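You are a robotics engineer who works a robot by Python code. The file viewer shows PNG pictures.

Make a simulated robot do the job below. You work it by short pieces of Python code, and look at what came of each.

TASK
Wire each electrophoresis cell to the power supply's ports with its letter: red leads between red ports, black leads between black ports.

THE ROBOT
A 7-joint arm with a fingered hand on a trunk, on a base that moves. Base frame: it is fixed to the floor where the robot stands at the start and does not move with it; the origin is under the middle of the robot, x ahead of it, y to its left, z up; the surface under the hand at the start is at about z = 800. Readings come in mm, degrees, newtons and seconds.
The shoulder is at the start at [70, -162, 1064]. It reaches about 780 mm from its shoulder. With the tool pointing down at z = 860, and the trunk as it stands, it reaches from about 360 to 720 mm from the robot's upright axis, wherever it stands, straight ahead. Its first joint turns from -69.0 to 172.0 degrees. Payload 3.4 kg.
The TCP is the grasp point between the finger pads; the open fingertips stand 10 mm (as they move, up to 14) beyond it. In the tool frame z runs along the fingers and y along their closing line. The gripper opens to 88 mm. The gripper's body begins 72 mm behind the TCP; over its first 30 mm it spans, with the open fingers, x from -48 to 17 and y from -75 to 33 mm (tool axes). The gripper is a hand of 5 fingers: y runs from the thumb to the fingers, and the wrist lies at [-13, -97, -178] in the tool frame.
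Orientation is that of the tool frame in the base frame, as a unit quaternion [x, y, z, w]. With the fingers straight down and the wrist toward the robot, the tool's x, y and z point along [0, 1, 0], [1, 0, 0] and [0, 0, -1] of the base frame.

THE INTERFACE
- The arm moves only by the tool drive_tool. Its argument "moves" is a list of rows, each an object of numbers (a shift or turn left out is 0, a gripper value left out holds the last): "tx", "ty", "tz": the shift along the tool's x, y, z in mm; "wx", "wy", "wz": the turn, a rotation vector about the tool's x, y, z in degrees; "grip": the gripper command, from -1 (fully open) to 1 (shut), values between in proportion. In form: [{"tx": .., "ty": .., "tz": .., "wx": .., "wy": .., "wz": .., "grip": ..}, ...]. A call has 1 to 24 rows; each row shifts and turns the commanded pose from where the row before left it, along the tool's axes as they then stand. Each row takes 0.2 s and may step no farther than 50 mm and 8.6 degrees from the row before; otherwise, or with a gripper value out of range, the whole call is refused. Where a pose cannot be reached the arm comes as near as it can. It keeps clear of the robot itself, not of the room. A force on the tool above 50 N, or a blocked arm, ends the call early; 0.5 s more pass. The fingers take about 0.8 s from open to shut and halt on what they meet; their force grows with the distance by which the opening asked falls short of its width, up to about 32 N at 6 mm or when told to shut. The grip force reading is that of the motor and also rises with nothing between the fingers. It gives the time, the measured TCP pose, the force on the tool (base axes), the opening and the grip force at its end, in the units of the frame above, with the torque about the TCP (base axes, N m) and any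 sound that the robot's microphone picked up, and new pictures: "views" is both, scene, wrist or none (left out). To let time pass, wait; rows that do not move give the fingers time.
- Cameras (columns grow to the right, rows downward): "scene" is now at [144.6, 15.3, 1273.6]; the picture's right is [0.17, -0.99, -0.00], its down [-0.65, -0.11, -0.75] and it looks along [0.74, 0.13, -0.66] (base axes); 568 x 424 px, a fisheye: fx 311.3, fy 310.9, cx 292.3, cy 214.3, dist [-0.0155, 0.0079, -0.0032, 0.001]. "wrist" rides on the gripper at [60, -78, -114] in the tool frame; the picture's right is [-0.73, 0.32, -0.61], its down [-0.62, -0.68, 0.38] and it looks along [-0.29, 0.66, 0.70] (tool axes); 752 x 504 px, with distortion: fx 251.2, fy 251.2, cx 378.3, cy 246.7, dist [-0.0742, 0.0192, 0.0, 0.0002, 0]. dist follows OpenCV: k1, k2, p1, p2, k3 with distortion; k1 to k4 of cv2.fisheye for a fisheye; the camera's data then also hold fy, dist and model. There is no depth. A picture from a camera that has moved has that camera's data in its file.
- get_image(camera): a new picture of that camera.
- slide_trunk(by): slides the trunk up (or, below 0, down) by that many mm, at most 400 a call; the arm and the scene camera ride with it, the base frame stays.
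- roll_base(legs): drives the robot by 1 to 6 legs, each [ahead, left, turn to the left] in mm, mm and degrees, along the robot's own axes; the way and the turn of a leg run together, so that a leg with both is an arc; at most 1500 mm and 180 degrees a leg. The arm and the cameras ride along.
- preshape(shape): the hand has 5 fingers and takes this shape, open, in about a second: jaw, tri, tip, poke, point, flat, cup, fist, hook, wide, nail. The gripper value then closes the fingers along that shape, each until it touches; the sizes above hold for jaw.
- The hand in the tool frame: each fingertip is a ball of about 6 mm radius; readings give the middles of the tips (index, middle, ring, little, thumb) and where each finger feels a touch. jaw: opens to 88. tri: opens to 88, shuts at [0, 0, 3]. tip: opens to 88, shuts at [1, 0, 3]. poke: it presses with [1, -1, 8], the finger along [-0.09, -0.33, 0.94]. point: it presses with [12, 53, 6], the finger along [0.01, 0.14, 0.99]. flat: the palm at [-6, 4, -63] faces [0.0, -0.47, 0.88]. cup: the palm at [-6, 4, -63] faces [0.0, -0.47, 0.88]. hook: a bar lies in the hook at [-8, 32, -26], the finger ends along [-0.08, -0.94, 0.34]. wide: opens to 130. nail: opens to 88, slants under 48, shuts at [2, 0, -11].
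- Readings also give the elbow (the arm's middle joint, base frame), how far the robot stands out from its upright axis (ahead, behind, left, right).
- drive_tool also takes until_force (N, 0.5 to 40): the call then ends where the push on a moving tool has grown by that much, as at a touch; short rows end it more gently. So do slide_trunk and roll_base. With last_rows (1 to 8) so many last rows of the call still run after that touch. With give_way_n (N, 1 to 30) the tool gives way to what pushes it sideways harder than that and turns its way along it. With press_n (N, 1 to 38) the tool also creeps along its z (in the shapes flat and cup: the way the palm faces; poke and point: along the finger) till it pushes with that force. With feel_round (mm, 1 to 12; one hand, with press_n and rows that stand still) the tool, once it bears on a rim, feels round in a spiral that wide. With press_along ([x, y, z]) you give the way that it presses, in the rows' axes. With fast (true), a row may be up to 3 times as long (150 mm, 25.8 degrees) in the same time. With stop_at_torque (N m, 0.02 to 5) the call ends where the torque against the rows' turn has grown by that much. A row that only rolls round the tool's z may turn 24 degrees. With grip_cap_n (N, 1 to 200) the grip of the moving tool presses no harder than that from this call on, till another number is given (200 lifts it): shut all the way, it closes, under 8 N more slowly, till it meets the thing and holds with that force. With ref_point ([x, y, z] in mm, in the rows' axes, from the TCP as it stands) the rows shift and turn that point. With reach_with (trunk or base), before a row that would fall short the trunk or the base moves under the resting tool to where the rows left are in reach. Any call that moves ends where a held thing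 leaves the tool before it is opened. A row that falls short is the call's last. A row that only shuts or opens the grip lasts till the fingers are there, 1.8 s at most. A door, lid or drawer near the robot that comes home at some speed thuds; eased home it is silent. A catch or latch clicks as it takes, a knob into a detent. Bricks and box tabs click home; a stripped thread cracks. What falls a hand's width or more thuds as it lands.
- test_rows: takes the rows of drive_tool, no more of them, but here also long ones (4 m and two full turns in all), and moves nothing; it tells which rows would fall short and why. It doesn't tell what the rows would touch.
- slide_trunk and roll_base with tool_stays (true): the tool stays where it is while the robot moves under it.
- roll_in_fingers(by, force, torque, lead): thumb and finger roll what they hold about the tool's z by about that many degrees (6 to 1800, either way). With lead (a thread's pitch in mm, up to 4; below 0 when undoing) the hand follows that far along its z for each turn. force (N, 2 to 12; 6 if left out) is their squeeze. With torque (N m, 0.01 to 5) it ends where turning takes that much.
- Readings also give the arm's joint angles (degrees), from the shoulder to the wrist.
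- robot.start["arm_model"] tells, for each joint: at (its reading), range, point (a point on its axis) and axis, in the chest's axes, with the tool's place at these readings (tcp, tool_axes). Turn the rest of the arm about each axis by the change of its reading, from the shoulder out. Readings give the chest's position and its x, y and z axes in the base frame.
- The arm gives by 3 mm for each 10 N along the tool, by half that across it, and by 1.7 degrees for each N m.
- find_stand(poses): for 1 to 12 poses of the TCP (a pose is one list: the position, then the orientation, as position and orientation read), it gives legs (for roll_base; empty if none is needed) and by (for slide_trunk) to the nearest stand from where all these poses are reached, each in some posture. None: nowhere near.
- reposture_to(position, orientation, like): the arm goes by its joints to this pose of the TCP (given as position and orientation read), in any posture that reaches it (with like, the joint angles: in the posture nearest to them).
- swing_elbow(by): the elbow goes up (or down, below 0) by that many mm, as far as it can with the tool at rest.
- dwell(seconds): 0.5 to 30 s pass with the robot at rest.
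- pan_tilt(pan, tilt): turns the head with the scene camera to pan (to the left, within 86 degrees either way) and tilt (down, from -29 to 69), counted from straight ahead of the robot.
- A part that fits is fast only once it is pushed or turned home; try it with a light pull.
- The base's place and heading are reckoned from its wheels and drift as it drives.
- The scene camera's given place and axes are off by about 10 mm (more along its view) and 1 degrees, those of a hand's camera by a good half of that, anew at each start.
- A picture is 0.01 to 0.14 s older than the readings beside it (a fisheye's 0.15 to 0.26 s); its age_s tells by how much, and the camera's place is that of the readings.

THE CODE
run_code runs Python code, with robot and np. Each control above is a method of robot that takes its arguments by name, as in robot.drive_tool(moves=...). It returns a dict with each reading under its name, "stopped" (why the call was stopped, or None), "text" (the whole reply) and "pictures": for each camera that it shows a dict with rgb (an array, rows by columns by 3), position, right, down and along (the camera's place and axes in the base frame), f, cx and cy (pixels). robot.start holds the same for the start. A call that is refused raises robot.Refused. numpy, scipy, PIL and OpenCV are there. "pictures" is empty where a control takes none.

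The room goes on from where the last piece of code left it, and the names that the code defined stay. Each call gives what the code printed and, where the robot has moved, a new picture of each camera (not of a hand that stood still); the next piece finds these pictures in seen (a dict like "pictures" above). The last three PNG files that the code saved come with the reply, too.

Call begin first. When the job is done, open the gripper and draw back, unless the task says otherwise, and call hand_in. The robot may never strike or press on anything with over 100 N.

Request:
begin()

```text
The code runs in /workdir/runs/start0.
clock: 0.0
position: [365.3, 84.4, 931.1]
orientation: [0.708, 0.706, -0.001, 0.0]
force: [-1.0, -0.7, 0.4]
wrist_torque: [-0.04, 0.0, -0.03]
width: 87.4
gripper_force: 0.0
shape: jaw
fingertips: [[4.7, 48.3, 2.5], [-8.3, 50.1, 3.0], [-23.2, 49.6, 0.0], [-36.5, 48.0, -15.3], [-0.4, -50.2, 1.3]]
joint angles: [123.2, 3.4, -106.0, 126.7, 77.1, -79.4, 125.1]
elbow: [336.0, -153.0, 1224.2]
trunk travel left (down, up): [-550.0, 390.0]
robot x, y, heading: [-5.1, 0.7, 0.1]
stands out: [429.0, 261.0, 261.0, 261.0]
chest position: [1.5, -1.2, 1064.6]
chest axes: [[1.0, 0.0, -0.0006], [0.0, 1.0, 0.0006], [0.0006, -0.0006, 1.0]]
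head pan, tilt: [9.7, 41.6]
at 0 s; pictures: scene, wrist
```

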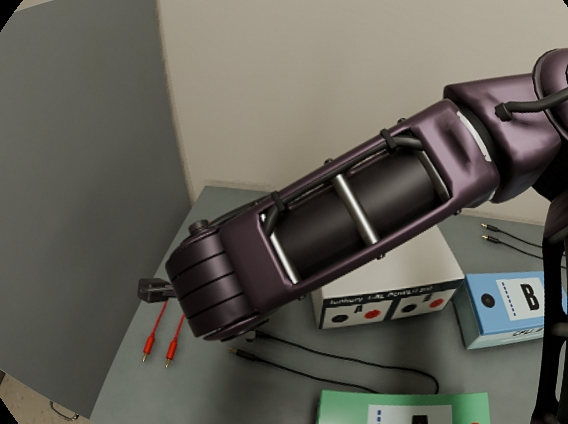

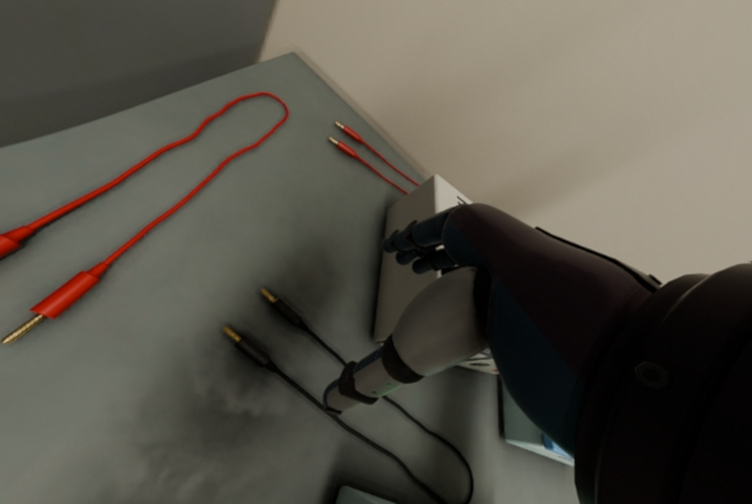

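```python
import numpy as np, cv2, json
from PIL import Image
from scipy.spatial.transform import Rotation as Rot
s=robot.start
for k,v in s.items():
    if k!='pictures': print(k,':',v)
for c,p in s['pictures'].items():
    print(c,{k:v for k,v in p.items() if k!='rgb'})
import os; print(os.listdir('.'))
```

```text
stopped : None
text : clock: 0.0
position: [365.3, 84.4, 931.1]
orientation: [0.708, 0.706, -0.001, 0.0]
force: [-1.0, -0.7, 0.4]
wrist_torque: [-0.04, 0.0, -0.03]
width: 87.4
gripper_force: 0.0
shape: jaw
fingertips: [[4.7, 48.3, 2.5], [-8.3, 50.1, 3.0], [-23.2, 49.6, 0.0], [-36.5, 48.0, -15.3], [-0.4, -50.2, 1.3]]
joint angles: [123.2, 3.4, -106.0, 126.7, 77.1, -79.4, 125.1]
elbow: [336.0, -153.0, 1224.2]
trunk travel left (down, up): [-550.0, 390.0]
robot x, y, heading: [-5.1, 0.7, 0.1]
stands out: [429.0, 261.0, 261.0, 261.0]
chest position: [1.5, -1.2, 1064.6]
chest axes: [[1.0, 0.0, -0.0006], [0.0, 1.0, 0.0006], [0.0006, -0.0006, 1.0]]
head pan, tilt: [9.7, 41.6]
clock : 0.0
position : [365.3, 84.4, 931.1]
orientation : [0.708, 0.706, -0.001, 0.0]
force : [-1.0, -0.7, 0.4]
wrist_torque : [-0.04, 0.0, -0.03]
width : 87.4
gripper_force : 0.0
shape : jaw
fingertips : [[4.7, 48.3, 2.5], [-8.3, 50.1, 3.0], [-23.2, 49.6, 0.0], [-36.5, 48.0, -15.3], [-0.4, -50.2, 1.3]]
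joint angles : [123.2, 3.4, -106.0, 126.7, 77.1, -79.4, 125.1]
elbow : [336.0, -153.0, 1224.2]
trunk travel left (down, up) : [-550.0, 390.0]
robot x, y, heading : [-5.1, 0.7, 0.1]
stands out : [429.0, 261.0, 261.0, 261.0]
chest position : [1.5, -1.2, 1064.6]
chest axes : [[1.0, 0.0, -0.0006], [0.0, 1.0, 0.0006], [0.0006, -0.0006, 1.0]]
head pan, tilt : [9.7, 41.6]
arm_model : {'at': [123.22, 3.35, -105.96, 126.66, 77.12, -79.42, 125.11], 'range': [[-66.0, 170.0], [-23.0, 147.0], [-147.0, 147.0], [2.0, 144.0], [-164.0, 164.0], [-81.0, 81.0], [-172.0, 172.0]], 'point': [[69.3, -94.5, 0.1], [69.3, -161.0, 0.1], [146.7, -166.4, 50.9], [332.9, -151.6, 163.6], [327.0, -69.4, 132.0], [266.7, 73.5, 45.5], [299.8, 73.4, 1.7]], 'axis': [[0.0, -1.0, 0.0006], [0.5484, -0.0005, -0.8362], [0.8348, -0.0581, 0.5475], [-0.5138, 0.2751, 0.8126], [-0.3397, 0.8046, -0.4871], [0.6535, 0.5744, 0.493], [0.6026, -0.0006, -0.798]], 'slides': [False, False, False, False, False, False, False], 'tcp': [363.7, 86.0, -132.2], 'tool_axes': [[0.001, 1.0, 0.0001], [1.0, -0.001, 0.001], [0.001, 0.0001, -1.0]]}
scene {'position': array([ 144.6,   15.3, 1273.6]), 'right': array([ 1.691e-01, -9.856e-01, -7.000e-04]), 'down': array([-0.6548, -0.1118, -0.7475]), 'along': array([ 0.7366,  0.1269, -0.6643]), 'f': 311.3, 'cx': 292.3, 'cy': 214.3, 'fy': 310.9, 'dist': array([-0.0155,  0.0079, -0.0032,  0.001 ]), 'model': 'fisheye', 'age_s': 0.229}
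wrist {'position': array([ 288.3,  143.8, 1044.6]), 'right': array([ 0.3216, -0.7265,  0.6073]), 'down': array([-0.6814, -0.6229, -0.3844]), 'along': array([ 0.6575, -0.2902, -0.6953]), 'f': 251.2, 'cx': 378.3, 'cy': 246.7, 'fy': 251.2, 'dist': array([-0.0742,  0.0192,  0.    ,  0.0002,  0.    ]), 'model': 'radial', 'age_s': 0.097}
['now.json', '.link', '.new', '.mark', '.shown', 'printed.txt', 'pics']
at 0 s; pictures: none, as the robot has not moved
```

```python
np.set_printoptions(precision=1,suppress=True,linewidth=160)
ST={'r':robot.start}
def upd(r):
    if 'position' in r: ST['r']=r
    return r
def pose():
    r=ST['r']; return np.array(r['position'],float), Rot.from_quat(r['orientation']).as_matrix()
def brief(r=None):
    r=r or ST['r']
    print('t',r.get('clock'),'pos',r.get('position'),'q',r.get('orientation'),'F',r.get('force'),'T',r.get('wrist_torque'),'w',r.get('width'),'gf',r.get('gripper_force'),'stop',r.get('stopped'))
def mkrows(p0,R0,p1,R1,step=40,ang=8,grip=None,n=None):
    p0=np.array(p0,float);p1=np.array(p1,float)
    rv=Rot.from_matrix(R0.T@R1).as_rotvec()
    if n is None: n=max(1,int(np.ceil(max(np.linalg.norm(p1-p0)/step,np.degrees(np.linalg.norm(rv))/ang))))
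    rows=[];R=R0.copy()
    for i in range(n):
        d=R.T@((p1-p0)/n); w=np.degrees(rv)/n
        row=dict(tx=float(d[0]),ty=float(d[1]),tz=float(d[2]),wx=float(w[0]),wy=float(w[1]),wz=float(w[2]))
        if grip is not None: row['grip']=float(grip)
        rows.append(row); R=R@Rot.from_rotvec(rv/n).as_matrix()
    return rows
def unproj(pic,uv):
    uv=np.array(uv,float).reshape(-1,1,2)
    K=np.array([[pic['f'],0,pic['cx']],[0,pic['fy'],pic['cy']],[0,0,1]])
    if pic['model']=='fisheye': n=cv2.fisheye.undistortPoints(uv,K,np.array(pic['dist'],float))
    else: n=cv2.undistortPointsIter(uv,K,np.array(pic['dist'],float),None,None,(3,100,1e-9))
    n=n.reshape(-1,2)
    d=n[:,:1]*pic['right']+n[:,1:]*pic['down']+pic['along']
    return d/np.linalg.norm(d,axis=1,keepdims=True)
def onz(pic,uv,z):
    d=unproj(pic,uv); o=np.array(pic['position'])
    return (o+d*((z-o[2])/d[:,2:3])).squeeze()
def proj(pic,P):
    P=np.array(P,float).reshape(-1,3)-pic['position']
    C=np.stack([P@pic['right'],P@pic['down'],P@pic['along']],1)
    K=np.array([[pic['f'],0,pic['cx']],[0,pic['fy'],pic['cy']],[0,0,1]])
    if pic['model']=='fisheye': u,_=cv2.fisheye.projectPoints(C.reshape(-1,1,3),np.zeros(3),np.zeros(3),K,np.array(pic['dist'],float))
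    else: u,_=cv2.projectPoints(C.reshape(-1,1,3),np.zeros(3),np.zeros(3),K,np.array(pic['dist'],float))
    return u.reshape(-1,2).squeeze()
def tri(obs):
    A=np.zeros((3,3));b=np.zeros(3);L=[]
    for pic,uv in obs:
        d=unproj(pic,uv)[0];o=np.array(pic['position']);M=np.eye(3)-np.outer(d,d);A+=M;b+=M@o;L.append((M,o))
    x=np.linalg.solve(A,b)
    return x,[round(float(np.linalg.norm(M@(x-o))),1) for M,o in L]
def save(pic,name,box=None,k=2,gain=1.0,grid=None):
    im=pic['rgb'] if isinstance(pic,dict) else pic
    x0=y0=0
    if box: x0,y0,x1,y1=[int(v) for v in box]; x0=max(x0,0);y0=max(y0,0); im=im[y0:y1,x0:x1]
    im=cv2.resize(im,None,fx=k,fy=k,interpolation=cv2.INTER_CUBIC)
    if gain!=1: im=(255*(im/255.)**(1/gain)).astype(np.uint8)
    im=np.ascontiguousarray(im)
    if grid:
        for x in range((x0//grid+1)*grid,x0+int(im.shape[1]/k),grid):
            X=int((x-x0+.5)*k); cv2.line(im,(X,0),(X,8),(255,255,0),1); cv2.putText(im,str(x),(X-12,20),0,0.4,(255,255,0),1)
            for y in range((y0//grid+1)*grid,y0+int(im.shape[0]/k),grid):
                Y=int((y-y0+.5)*k); cv2.drawMarker(im,(X,Y),(255,255,0),cv2.MARKER_CROSS,5,1)
        for y in range((y0//grid+1)*grid,y0+int(im.shape[0]/k),grid):
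            Y=int((y-y0+.5)*k); cv2.line(im,(0,Y),(8,Y),(255,255,0),1); cv2.putText(im,str(y),(10,Y+4),0,0.4,(255,255,0),1)
    Image.fromarray(im).save(name)
P={}
P['s0']=robot.start['pictures']['scene'];P['w0']=robot.start['pictures']['wrist']
r=upd(robot.slide_trunk(by=150)); print(r['text'])
r=upd(robot.pan_tilt(pan=-25,tilt=50)); P['s1']=r['pictures']['scene']; save(P['s1'],'a.png')
r=upd(robot.pan_tilt(pan=0,tilt=62)); P['s2']=r['pictures']['scene']; save(P['s2'],'b.png')
```

```text
clock: 2.4
position: [364.6, 85.2, 1081.0]
orientation: [0.707, 0.707, -0.001, -0.001]
force: [-0.2, -0.9, 1.0]
wrist_torque: [-0.01, -0.03, -0.02]
width: 87.4
gripper_force: 0.0
shape: jaw
fingertips: [[4.7, 48.3, 2.5], [-8.3, 50.1, 3.0], [-23.2, 49.6, 0.0], [-36.5, 48.0, -15.3], [-0.4, -50.2, 1.3]]
joint angles: [123.2, 3.5, -105.8, 126.7, 77.2, -79.5, 124.9]
elbow: [335.1, -153.8, 1374.6]
trunk travel left (down, up): [-700.0, 240.0]
robot x, y, heading: [-5.1, 0.7, 0.1]
stands out: [429.0, 261.0, 261.0, 261.0]
chest position: [0.8, -1.7, 1212.3]
chest axes: [[1.0, 0.0, -0.0007], [0.0, 1.0, 0.0006], [0.0007, -0.0006, 1.0]]
head pan, tilt: [9.7, 41.6]
at 5 s; pictures: scene, wrist, a.png, b.png
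```

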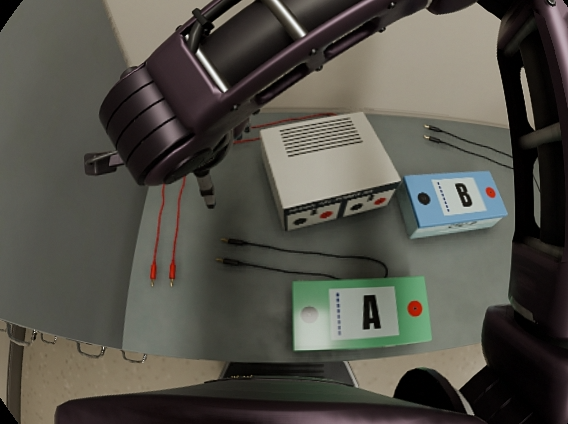

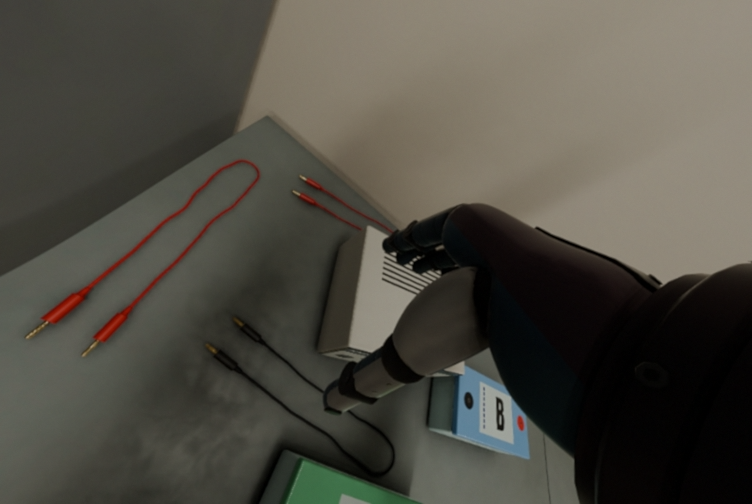

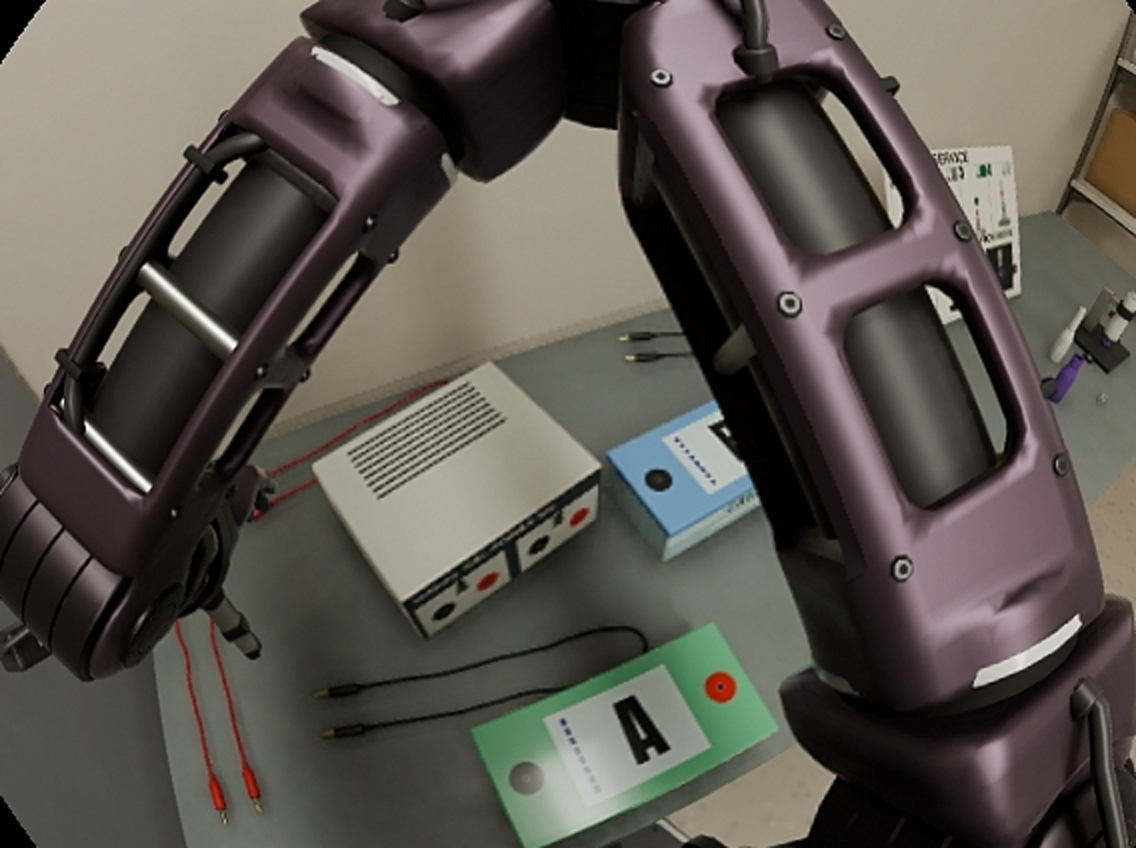

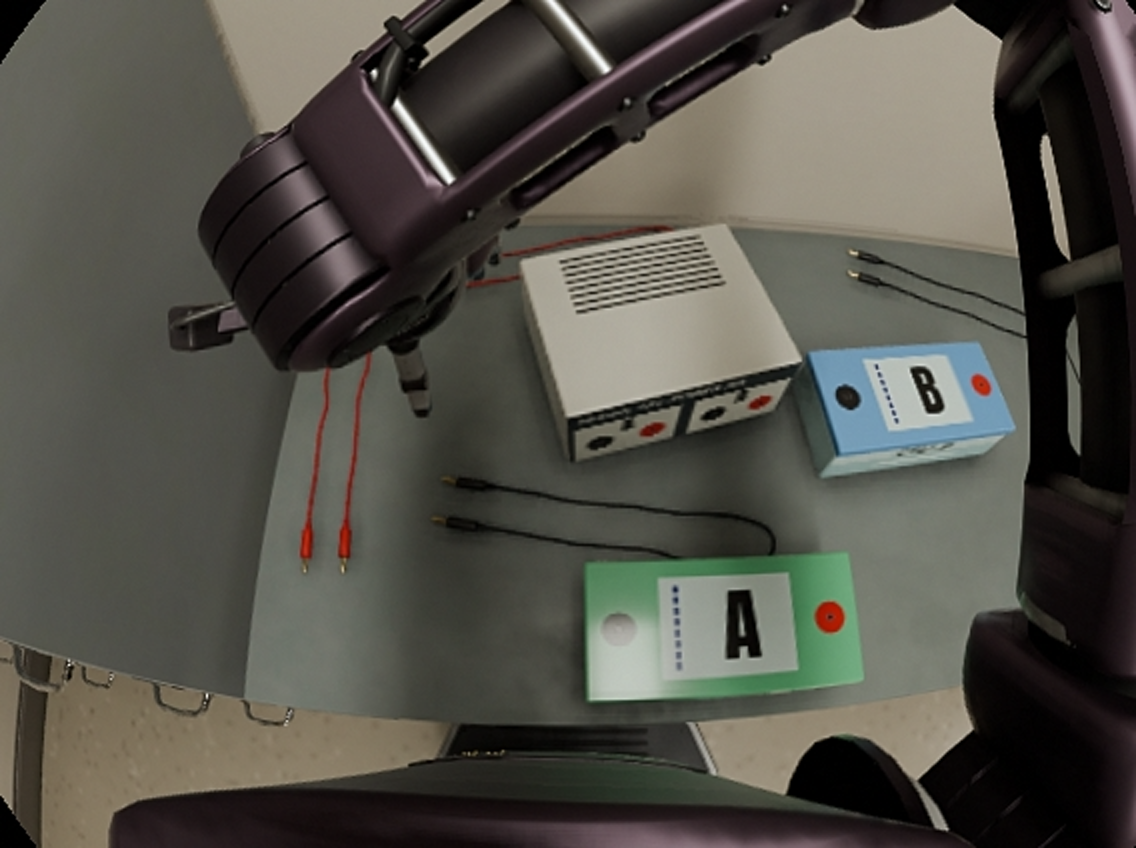

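```python
P['w1']=seen['wrist']
s2=P['s2'];s0=P['s0'];w0=P['w0'];w1=P['w1'];s1=P['s1']
print('red tip L',tri([(s2,(152.5,286)),(s0,(143.5,362)),(w1,(25,338))]))
print('red tip R',tri([(s2,(172,286)),(s0,(166,368)),(w1,(82,356)),(w0,(2,342))]))
print('blk tip far',tri([(s2,(220,240)),(w1,(234,316)),(w0,(261,288))]))
print('blk tip near',tri([(s2,(216,260)),(w1,(206,343)),(w0,(223,326)),(s0,(229,349))]))
print('B black',tri([(s2,(423.5,198.5)),(w1,(468.5,400.5)),(s0,(488,300))]))
print('B red',tri([(s2,(490.5,192.5)),(w1,(521,423))]))
print('PS A blk',tri([(s2,(300,221)),(s0,(339,318))]))
print('PS A red',tri([(s2,(326,214.5)),(s0,(372.5,314))]))
print('PS B blk',tri([(s2,(356.5,206.5)),(s0,(408,308))]))
print('PS B red',tri([(s2,(380,201)),(s0,(436,303))]))
print('PS top corner FL',tri([(s2,(283,209)),(s0,(324,300))]))
print('PS top corner FR',tri([(s2,(400,179)),(s0,(464,277))]))
print('A top corner BL',tri([(s2,(293,281)),(s0,(322,391)),(w1,(300,459))]))
for n,uv in dict(tl=(124,349),tfr=(480,345),back=(400,114),blk2a=(424,126),blk2b=(424,136),blkloop=(387,268)).items(): print(n,onz(s2,uv,800))
print('corner',onz(w1,(268,115),800),'red2',onz(w1,(300,177),805),onz(w1,(292,191),805),'red loop',onz(w1,(250,162),800))
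```

```text
red tip L (array([262.1, 274.4, 818.5]), [6.6, 5.9, 10.7])
red tip R (array([267.3, 231. , 812.6]), [8.7, 9.5, 8.3, 9.0])
blk tip far (array([363.2, 135.9, 844.2]), [8.0, 7.6, 1.5])
blk tip near (array([325.7, 143. , 823.3]), [7.6, 8.2, 6.3, 7.9])
B black (array([ 433.1, -272.7,  876.9]), [1.9, 7.5, 5.9])
B red (array([ 458.6, -459.5,  876.4]), [6.2, 6.2])
PS A blk (array([421.7, -18.5, 794.5]), [1.2, 1.2])
PS A red (array([424.7, -73.3, 816.5]), [2.3, 2.3])
PS B blk (array([ 453.9, -144.4,  799.5]), [1.9, 1.9])
PS B red (array([ 460.4, -196.5,  812.9]), [1.9, 1.9])
PS top corner FL (array([412.3,  14.2, 863.3]), [3.2, 3.2])
PS top corner FR (array([ 471.6, -225.8,  882.5]), [3.3, 3.3])
A top corner BL (array([266.6,  -4.9, 878. ]), [3.0, 7.2, 9.0])
tl [125.7 342.  800. ]
tfr [ 125.4 -393.3  800. ]
back [ 761.4 -310.3  800. ]
blk2a [ 719.4 -375.3  800. ]
blk2b [ 679.7 -364.1  800. ]
blkloop [ 310.7 -195.1  800. ]
corner [743.7 339.2 800. ] red2 [661.6 201.2 805. ] [619.7 192.7 805. ] red loop [612.7 281.6 800. ]
at 5 s; pictures: none, as the robot has not moved
```

```python
ims=[]
for sh in ['tri','tip','nail']:
    r=upd(robot.preshape(shape=sh)); print(sh,'open',r['fingertips'],r['width'])
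    for g in [0,0.4,0.75]:
        r=upd(robot.drive_tool(moves=[{'grip':g}],views='wrist')); print('  ',g,r['fingertips'],r['width'],r['gripper_force'])
    ims.append(r['pictures']['wrist']['rgb'][150:450,280:680])
    r=upd(robot.drive_tool(moves=[{'grip':-1}]))
save(np.hstack(ims),'a.png',k=1.3,gain=1.8)
r=upd(robot.pan_tilt(pan=70,tilt=35)); a=r['pictures']['scene']; P['sL']=a
r=upd(robot.pan_tilt(pan=-80,tilt=40)); b=r['pictures']['scene']; P['sR']=b
save(np.hstack([a['rgb'],b['rgb']]),'b.png',k=1.3)
r=upd(robot.pan_tilt(pan=0,tilt=60))
```

```text
tri open [[7.2, 48.8, 2.2], [-6.9, 49.7, 3.2], [-20.6, -4.7, -42.8], [-30.4, -8.4, -46.5], [-0.4, -50.2, 1.3]] 86.4
   0 [[6.4, 27.1, 4.3], [-6.7, 27.0, 2.7], [-20.8, -6.2, -45.6], [-30.9, -6.9, -52.2], [0.5, -27.8, 2.1]] 42.7 0.0
   0.4 [[6.4, 14.6, 3.0], [-6.5, 14.0, 1.6], [-21.3, -6.1, -48.3], [-30.6, -7.2, -53.4], [1.0, -10.0, 0.5]] 20.9 0.0
   0.75 [[6.5, 10.4, 3.4], [-6.6, 11.2, 2.9], [-20.7, -5.9, -46.0], [-29.9, -6.5, -51.6], [0.3, -11.2, 2.0]] 10.6 0.0
tip open [[1.4, 50.2, 2.2], [-7.3, -2.8, -38.2], [-20.7, -5.9, -46.0], [-30.9, -7.2, -51.3], [-0.9, -51.4, 0.9]] 76.8
   0 [[-0.3, 28.3, 4.2], [-7.6, -3.4, -39.3], [-20.7, -5.9, -46.0], [-29.8, -7.6, -51.6], [0.6, -28.6, 3.8]] 42.7 0.0
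   0.4 [[1.0, 16.1, 3.8], [-8.0, -3.4, -40.3], [-20.7, -5.9, -46.0], [-31.1, -7.0, -51.3], [0.5, -15.8, 1.6]] 21.4 0.2
   0.75 [[1.2, 10.4, 4.0], [-8.0, -3.4, -40.3], [-21.2, -5.9, -46.9], [-31.1, -7.0, -51.3], [-0.3, -12.0, 3.1]] 9.4 0.1
nail open [[-1.0, 50.5, 2.8], [-7.3, -2.9, -38.8], [-20.8, -7.1, -46.7], [-31.1, -7.0, -51.3], [0.6, -50.1, 2.0]] 82.1
   0 [[-0.2, 26.7, -11.3], [-7.6, -2.9, -40.3], [-20.8, -7.1, -46.7], [-30.2, -7.1, -51.3], [1.3, -29.8, -10.9]] 42.9 0.0
   0.4 [[2.0, 17.4, -11.6], [-7.8, -3.9, -38.6], [-21.1, -4.2, -45.8], [-30.8, -6.3, -52.2], [0.9, -20.5, -12.0]] 25.6 0.0
   0.75 [[2.2, 11.9, -11.3], [-6.6, -3.0, -39.8], [-21.2, -5.9, -46.5], [-30.4, -6.6, -52.0], [2.0, -12.6, -12.0]] 10.5 0.0
at 44 s; pictures: scene, wrist, a.png, b.png
```

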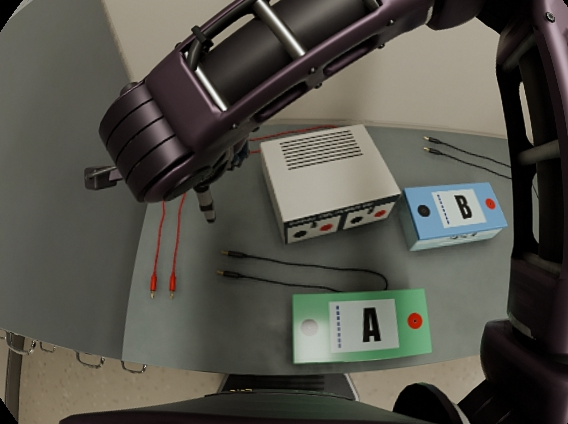

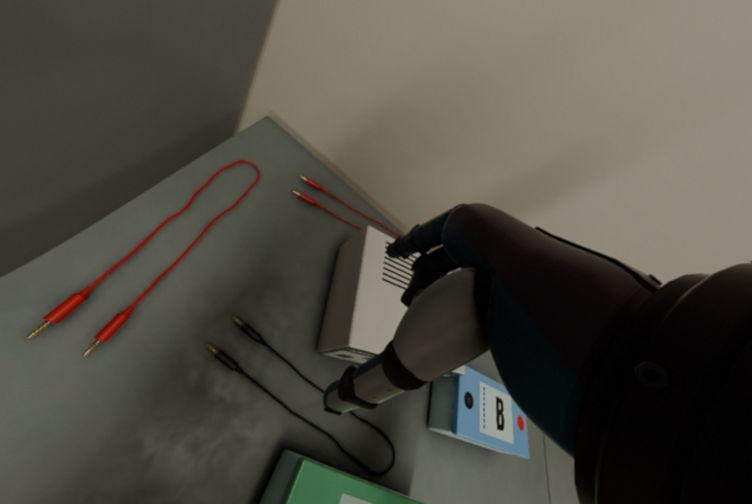

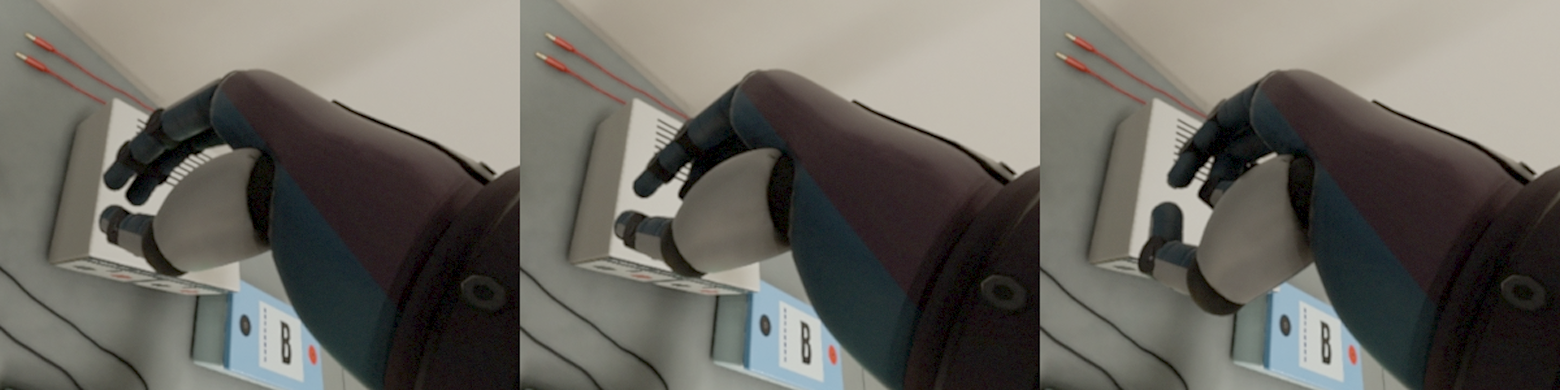

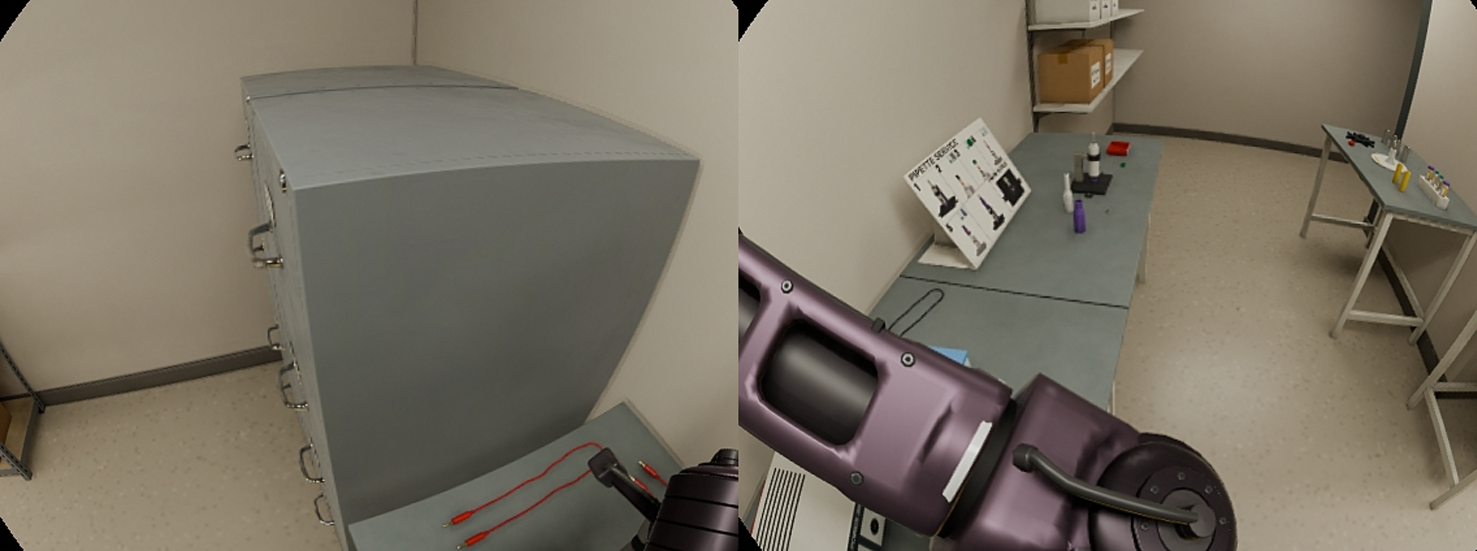

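```python
from scipy.optimize import least_squares
AM=robot.start['arm_model']
AX=np.array(AM['axis']);AX/=np.linalg.norm(AX,axis=1,keepdims=True);PT=np.array(AM['point']);Q0=np.array(AM['at']);RG=np.array(AM['range'])
TA=np.array(AM['tool_axes']).T; U_,_,V_=np.linalg.svd(TA); TA=U_@V_
def rodr(a,t):
    K=np.array([[0,-a[2],a[1]],[a[2],0,-a[0]],[-a[1],a[0],0]]);return np.eye(3)+np.sin(t)*K+(1-np.cos(t))*K@K
def fk(q):
    R=np.eye(3);t=np.zeros(3);pts=[]
    for i in range(7):
        pts.append(R@PT[i]+t)
        Ri=rodr(AX[i],np.radians(q[i]-Q0[i])); ti=PT[i]-Ri@PT[i]
        t=R@ti+t;R=R@Ri
    return R@np.array(AM['tcp'])+t,R@TA,np.array(pts)
def chest(r=None):
    r=r or ST['r']; return np.array(r['chest position']),np.array(r['chest axes']).T
print([k for k in ST['r'].keys()])
print(ST['r']['text'])
```

```text
['stopped', 'text', 'clock', 'position', 'orientation', 'force', 'wrist_torque', 'width', 'gripper_force', 'shape', 'fingertips', 'joint angles', 'elbow', 'trunk travel left (down, up)', 'robot x, y, heading', 'stands out', 'chest position', 'chest axes', 'head pan, tilt', 'pictures']
clock: 43.9
position: [364.9, 85.3, 1081.5]
orientation: [0.708, 0.706, -0.001, -0.001]
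force: [-0.2, -0.9, 1.0]
wrist_torque: [-0.03, -0.03, -0.01]
width: 80.4
gripper_force: 0.1
shape: nail
fingertips: [[0.1, 48.5, 2.9], [-6.6, -3.0, -39.8], [-21.2, -5.9, -46.5], [-30.4, -6.6, -52.0], [0.0, -50.8, 1.1]]
joint angles: [123.3, 3.4, -105.6, 126.6, 77.5, -79.6, 124.9]
elbow: [334.0, -153.2, 1374.2]
trunk travel left (down, up): [-700.0, 240.0]
robot x, y, heading: [-5.1, 0.7, 0.1]
stands out: [420.0, 261.0, 261.0, 261.0]
chest position: [0.7, -1.7, 1212.3]
chest axes: [[1.0, 0.0, -0.0006], [0.0, 1.0, 0.0006], [0.0006, -0.0006, 1.0]]
head pan, tilt: [-0.1, 60.0]
at 44 s; pictures: none, as the robot has not moved
```

```python
RD=np.array([[0,1,0],[1,0,0],[0,0,-1.]])
def Rz(a): return Rot.from_euler('z',a,degrees=True).as_matrix()
def Rx(a): return Rot.from_euler('x',a,degrees=True).as_matrix()
def Ry(a): return Rot.from_euler('y',a,degrees=True).as_matrix()
def drive(rows,**kw):
    r=None
    views=kw.pop('views','none')
    for i in range(0,len(rows),24):
        last=i+24>=len(rows)
        r=upd(robot.drive_tool(moves=rows[i:i+24],views=views if last else 'none',**kw))
        if r['stopped']: print('STOPPED',r['stopped']); break
    return r
def go(p=None,R=None,step=40,ang=8,grip=None,fix=True,**kw):
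    p0,R0=pose(); p=p0 if p is None else np.array(p,float); R=R0 if R is None else R
    r=drive(mkrows(p0,R0,p,R,step,ang,grip),**kw)
    p1,R1=pose(); e=np.linalg.norm(p1-p); a=np.degrees(Rot.from_matrix(R1.T@R).magnitude())
    if e>3 or a>1.5: print('off by',round(e,1),round(a,1), r['text'][:300] if e>8 else '')
    return r
def test(p,R):
    p0,R0=pose(); return robot.test_rows(moves=mkrows(p0,R0,p,R,200,30))['text']
def snap(name,cam='wrist'):
    r=robot.get_image(camera=cam); pic=r['pictures'][cam]
    pic['tool']=pose(); pic['st']=ST['r']; pic['cam']=cam; P[name]=pic; return pic
r=upd(robot.preshape(shape='tri'))
for p,R in [([420,-100,1080],Rz(0)@RD),([420,-200,1080],Rz(-30)@RD),([420,-300,1080],Rz(-60)@RD),([420,-300,1080],Rz(30)@RD),([420,-200,1080],Rz(-90)@RD)]:
    print(p,test(p,R))
```

```text
[420, -100, 1080] every row is in reach
fingertips at the last pose, as now bent (base frame): [[469.0, -93.0, 1078.0], [469.0, -107.0, 1076.0], [414.0, -121.0, 1126.0], [413.0, -131.0, 1132.0], [370.0, -100.0, 1079.0]]
[420, -200, 1080] every row is in reach
fingertips at the last pose, as now bent (base frame): [[466.0, -218.0, 1078.0], [459.0, -230.0, 1076.0], [404.0, -215.0, 1126.0], [398.0, -223.0, 1132.0], [377.0, -175.0, 1079.0]]
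[420, -300, 1080] would fall short: row 2 (row 2: joint 3, 6 at its end (1 is at the shoulder); short by 45.0 mm and 7.0 degrees; another posture of the arm reaches the last pose; with reach_with the robot looks for a place from which the rows are in reach)
fingertips at the last pose, as now bent (base frame): [[451.0, -339.0, 1078.0], [439.0, -346.0, 1076.0], [399.0, -305.0, 1126.0], [390.0, -309.0, 1132.0], [395.0, -257.0, 1079.0]]
[420, -300, 1080] every row is in reach
fingertips at the last pose, as now bent (base frame): [[459.0, -269.0, 1078.0], [466.0, -281.0, 1076.0], [425.0, -321.0, 1126.0], [430.0, -330.0, 1132.0], [377.0, -325.0, 1079.0]]
[420, -200, 1080] every row is in reach
fingertips at the last pose, as now bent (base frame): [[427.0, -249.0, 1078.0], [413.0, -249.0, 1076.0], [399.0, -194.0, 1126.0], [389.0, -193.0, 1132.0], [420.0, -150.0, 1079.0]]
at 47 s; pictures: scene, wrist
```

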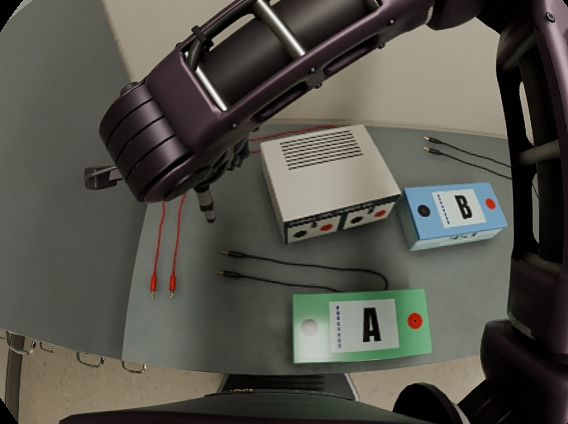

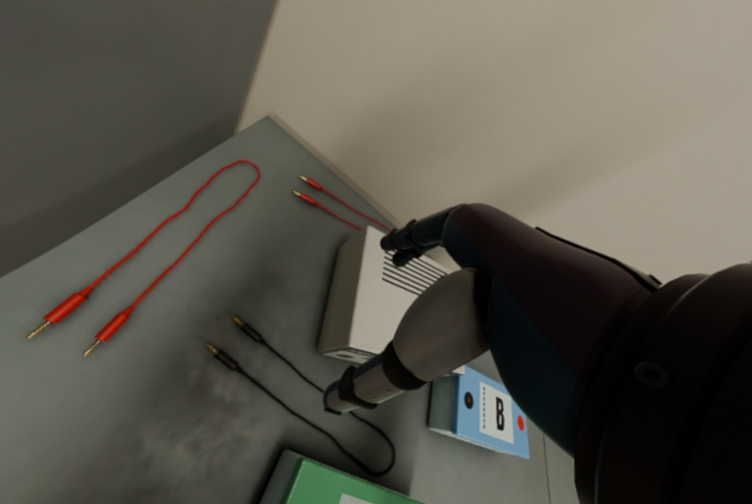

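```python
snap('c0'); snap('cs0','scene')
views=[([400,-60,1060],Rz(0)@RD),([400,-220,1060],Rz(0)@RD),([450,-380,1060],Rz(0)@RD),([480,-380,1060],Rz(50)@RD),([420,-200,1040],Rz(50)@RD)]
for i,(p,R) in enumerate(views):
    r=go(p,R); brief(); print(r['joint angles'],r['chest position']); snap('c%d'%(i+1)); snap('cs%d'%(i+1),'scene')
save(np.vstack([np.hstack([P['c1']['rgb'],P['c2']['rgb']]),np.hstack([P['c3']['rgb'],P['c4']['rgb']])]),'a.png',k=1,gain=1.3)
```

```text
t 48.5 pos [399.5, -58.5, 1058.6] q [0.707, 0.707, -0.001, -0.001] F [-0.1, 0.8, -0.3] T [-0.02, -0.02, 0.0] w 82.6 gf 0.0 stop None
[127.7, 30.2, -124.7, 140.7, 62.4, -68.5, 115.8] [0.2, -1.5, 1213.3]
t 50.1 pos [399.9, -222.0, 1061.5] q [0.707, 0.707, 0.001, 0.003] F [0.1, -0.1, 0.6] T [0.03, 0.03, 0.0] w 82.6 gf 0.1 stop None
[130.3, 74.1, -127.8, 142.2, 61.4, -68.8, 73.1] [0.6, -2.5, 1211.5]
t 52.3 pos [449.6, -379.2, 1059.4] q [0.706, 0.708, 0.003, -0.001] F [-0.6, 0.1, 0.2] T [-0.01, -0.01, -0.03] w 82.6 gf 0.2 stop None
[128.6, 88.7, -123.9, 113.0, 76.3, -60.2, 27.8] [-0.5, -4.6, 1212.8]
t 54.8 pos [480.5, -380.4, 1058.8] q [0.342, 0.94, 0.0, 0.001] F [-0.3, 0.6, -1.1] T [0.0, -0.01, -0.02] w 82.6 gf 0.0 stop None
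[116.3, 75.9, -118.5, 82.7, 124.9, -62.9, -52.5] [-0.3, -4.8, 1212.8]
off by 4.2 0.4 
t 56.9 pos [421.8, -198.0, 1043.2] q [0.342, 0.94, -0.001, -0.003] F [0.6, -0.1, 0.2] T [-0.04, 0.02, 0.02] w 82.6 gf 0.1 stop None
[122.5, 72.9, -125.1, 123.9, 97.7, -45.2, -3.2] [0.5, -3.0, 1208.6]
at 57 s; pictures: scene, wrist, a.png
```

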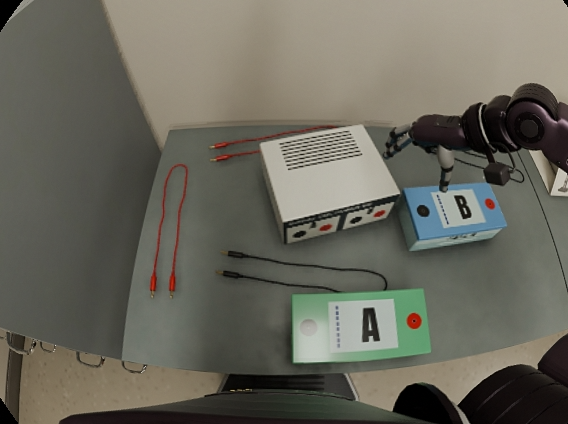

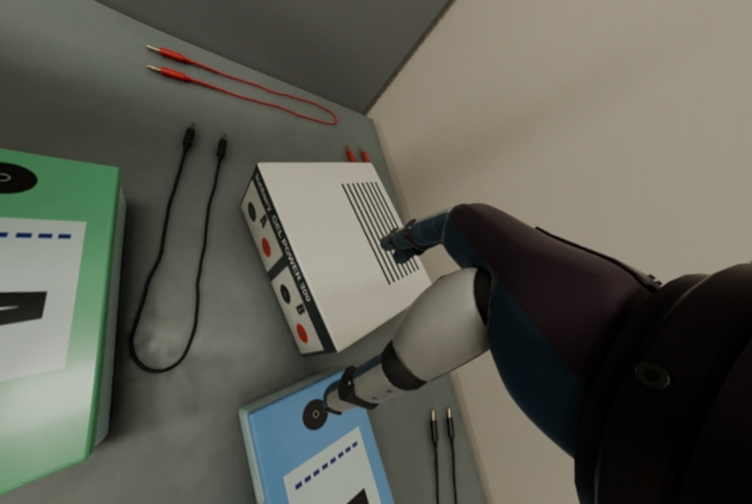

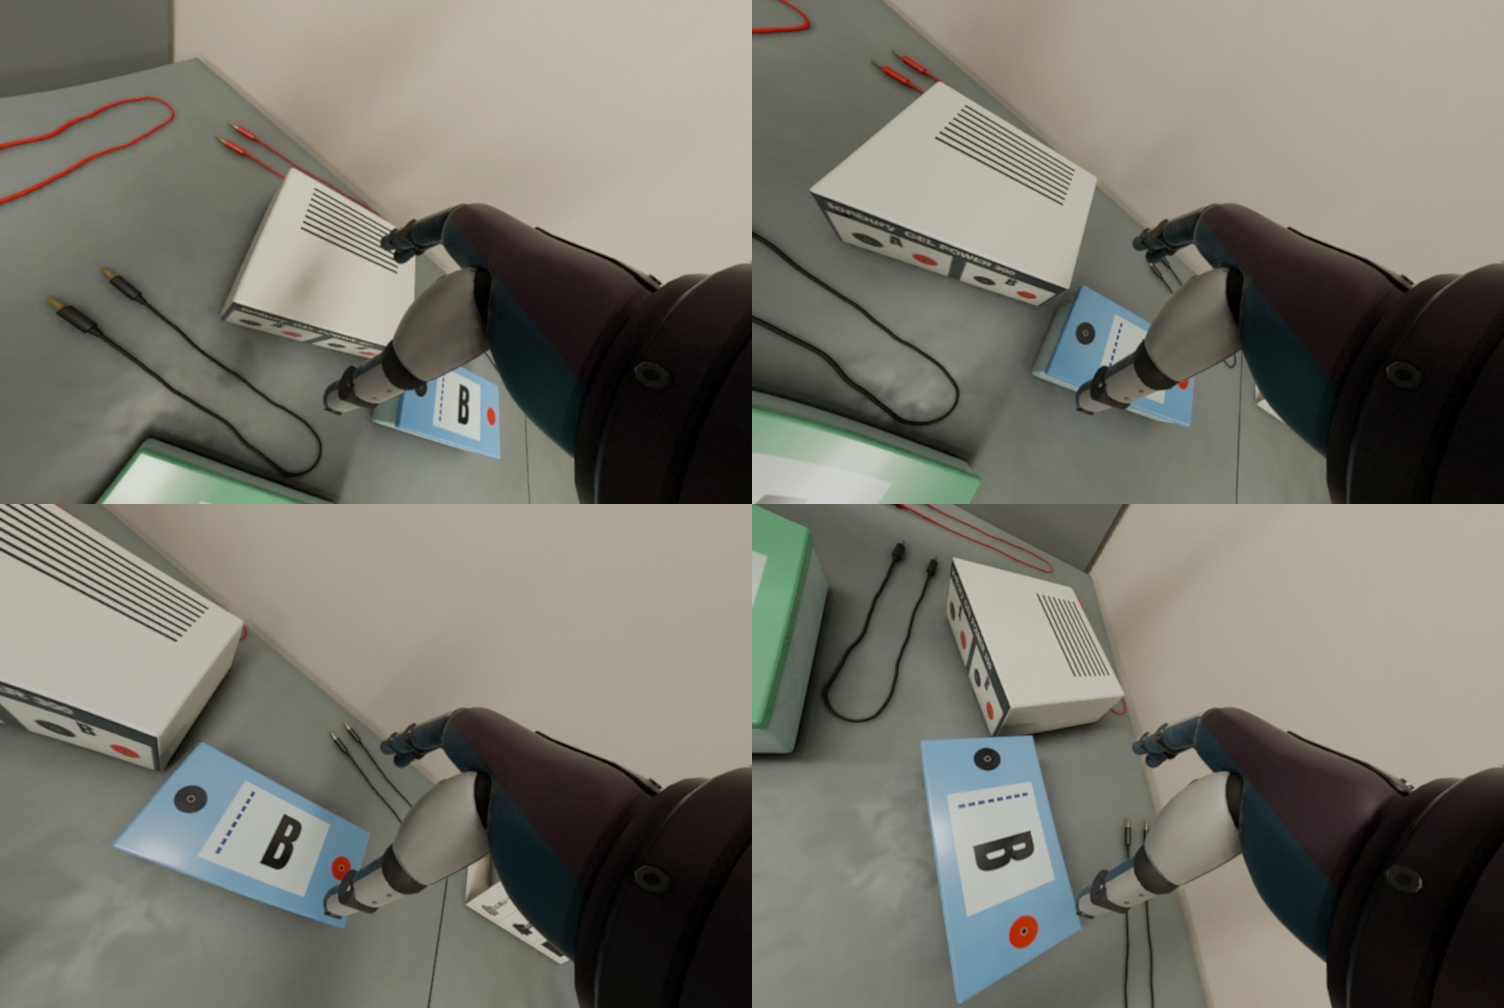

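```python
def settle():
    r=upd(robot.drive_tool(moves=[{},{}],views='none')); return r
views=[([400,-130,1040],Rz(85)@RD),([450,0,1040],Rz(85)@RD),([430,-130,1040],Rz(25)@Ry(-15)@RD),([400,-130,1020],Rz(-20)@RD),([400,-100,1020],Rz(-55)@RD),([400,20,1020],Rz(-75)@RD)]
for i,(p,R) in enumerate(views):
    t=test(p,R); print(t.split('\n')[0])
    if not t.startswith('every'): continue
    r=go(p,R); r=settle(); brief(); print(r['joint angles'],r['chest position']); snap('c%d'%(i+6)); snap('cs%d'%(i+6),'scene')
def sheet(names,fn,k=1,gain=1.3,cols=2):
    ims=[P[n]['rgb'].copy() for n in names if n in P]
    for im,n in zip(ims,[n for n in names if n in P]): cv2.putText(im,n,(650,490),0,0.8,(255,255,0),2)
    while len(ims)%cols: ims.append(ims[0]*0)
    save(np.vstack([np.hstack(ims[i:i+cols]) for i in range(0,len(ims),cols)]),fn,k=k,gain=gain)
sheet(['c%d'%i for i in range(6,12)],'a.png')
```

```text
every row is in reach
t 58.9 pos [400.2, -131.7, 1037.4] q [0.044, 0.999, -0.001, 0.001] F [-0.2, 0.4, -0.8] T [0.02, -0.01, 0.03] w 82.6 gf 0.1 stop None
[113.0, 61.3, -117.4, 119.4, 119.8, -48.2, -41.3] [0.2, -2.3, 1209.6]
every row is in reach
t 61.1 pos [449.0, -0.5, 1039.3] q [0.044, 0.999, -0.001, 0.001] F [-0.3, -0.4, 0.9] T [0.01, -0.02, 0.02] w 82.6 gf 0.1 stop None
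[109.5, 34.7, -114.7, 106.9, 119.0, -38.8, -28.2] [1.2, -1.0, 1209.3]
every row is in reach
t 63.8 pos [430.1, -129.6, 1041.9] q [0.534, 0.835, 0.112, 0.069] F [0.6, -0.1, 0.3] T [0.01, 0.04, -0.01] w 82.6 gf 0.1 stop None
[107.2, 67.1, -115.1, 142.3, 37.1, -51.4, 71.8] [2.4, -2.3, 1208.8]
would fall short: row 1, 2 (row 1: joint 4 at its end (1 is at the shoulder); short by 14.0 mm and 16.0 degrees; another posture of the arm reaches the last pose; with reach_with the robot looks for a place from which the rows are in reach)
would fall short: row 1, 2, 3 (row 1: joint 4 at its end (1 is at the shoulder); short by 13.0 mm and 20.0 degrees; another posture of the arm reaches the last pose; with reach_with the robot looks for a place from which the rows are in reach)
would fall short: row 1, 2 (row 1: joint 4 at its end (1 is at the shoulder); short by 30.0 mm and 19.0 degrees; another posture of the arm reaches the last pose; with reach_with the robot looks for a place from which the rows are in reach)
at 64 s; pictures: scene, wrist, a.png
```

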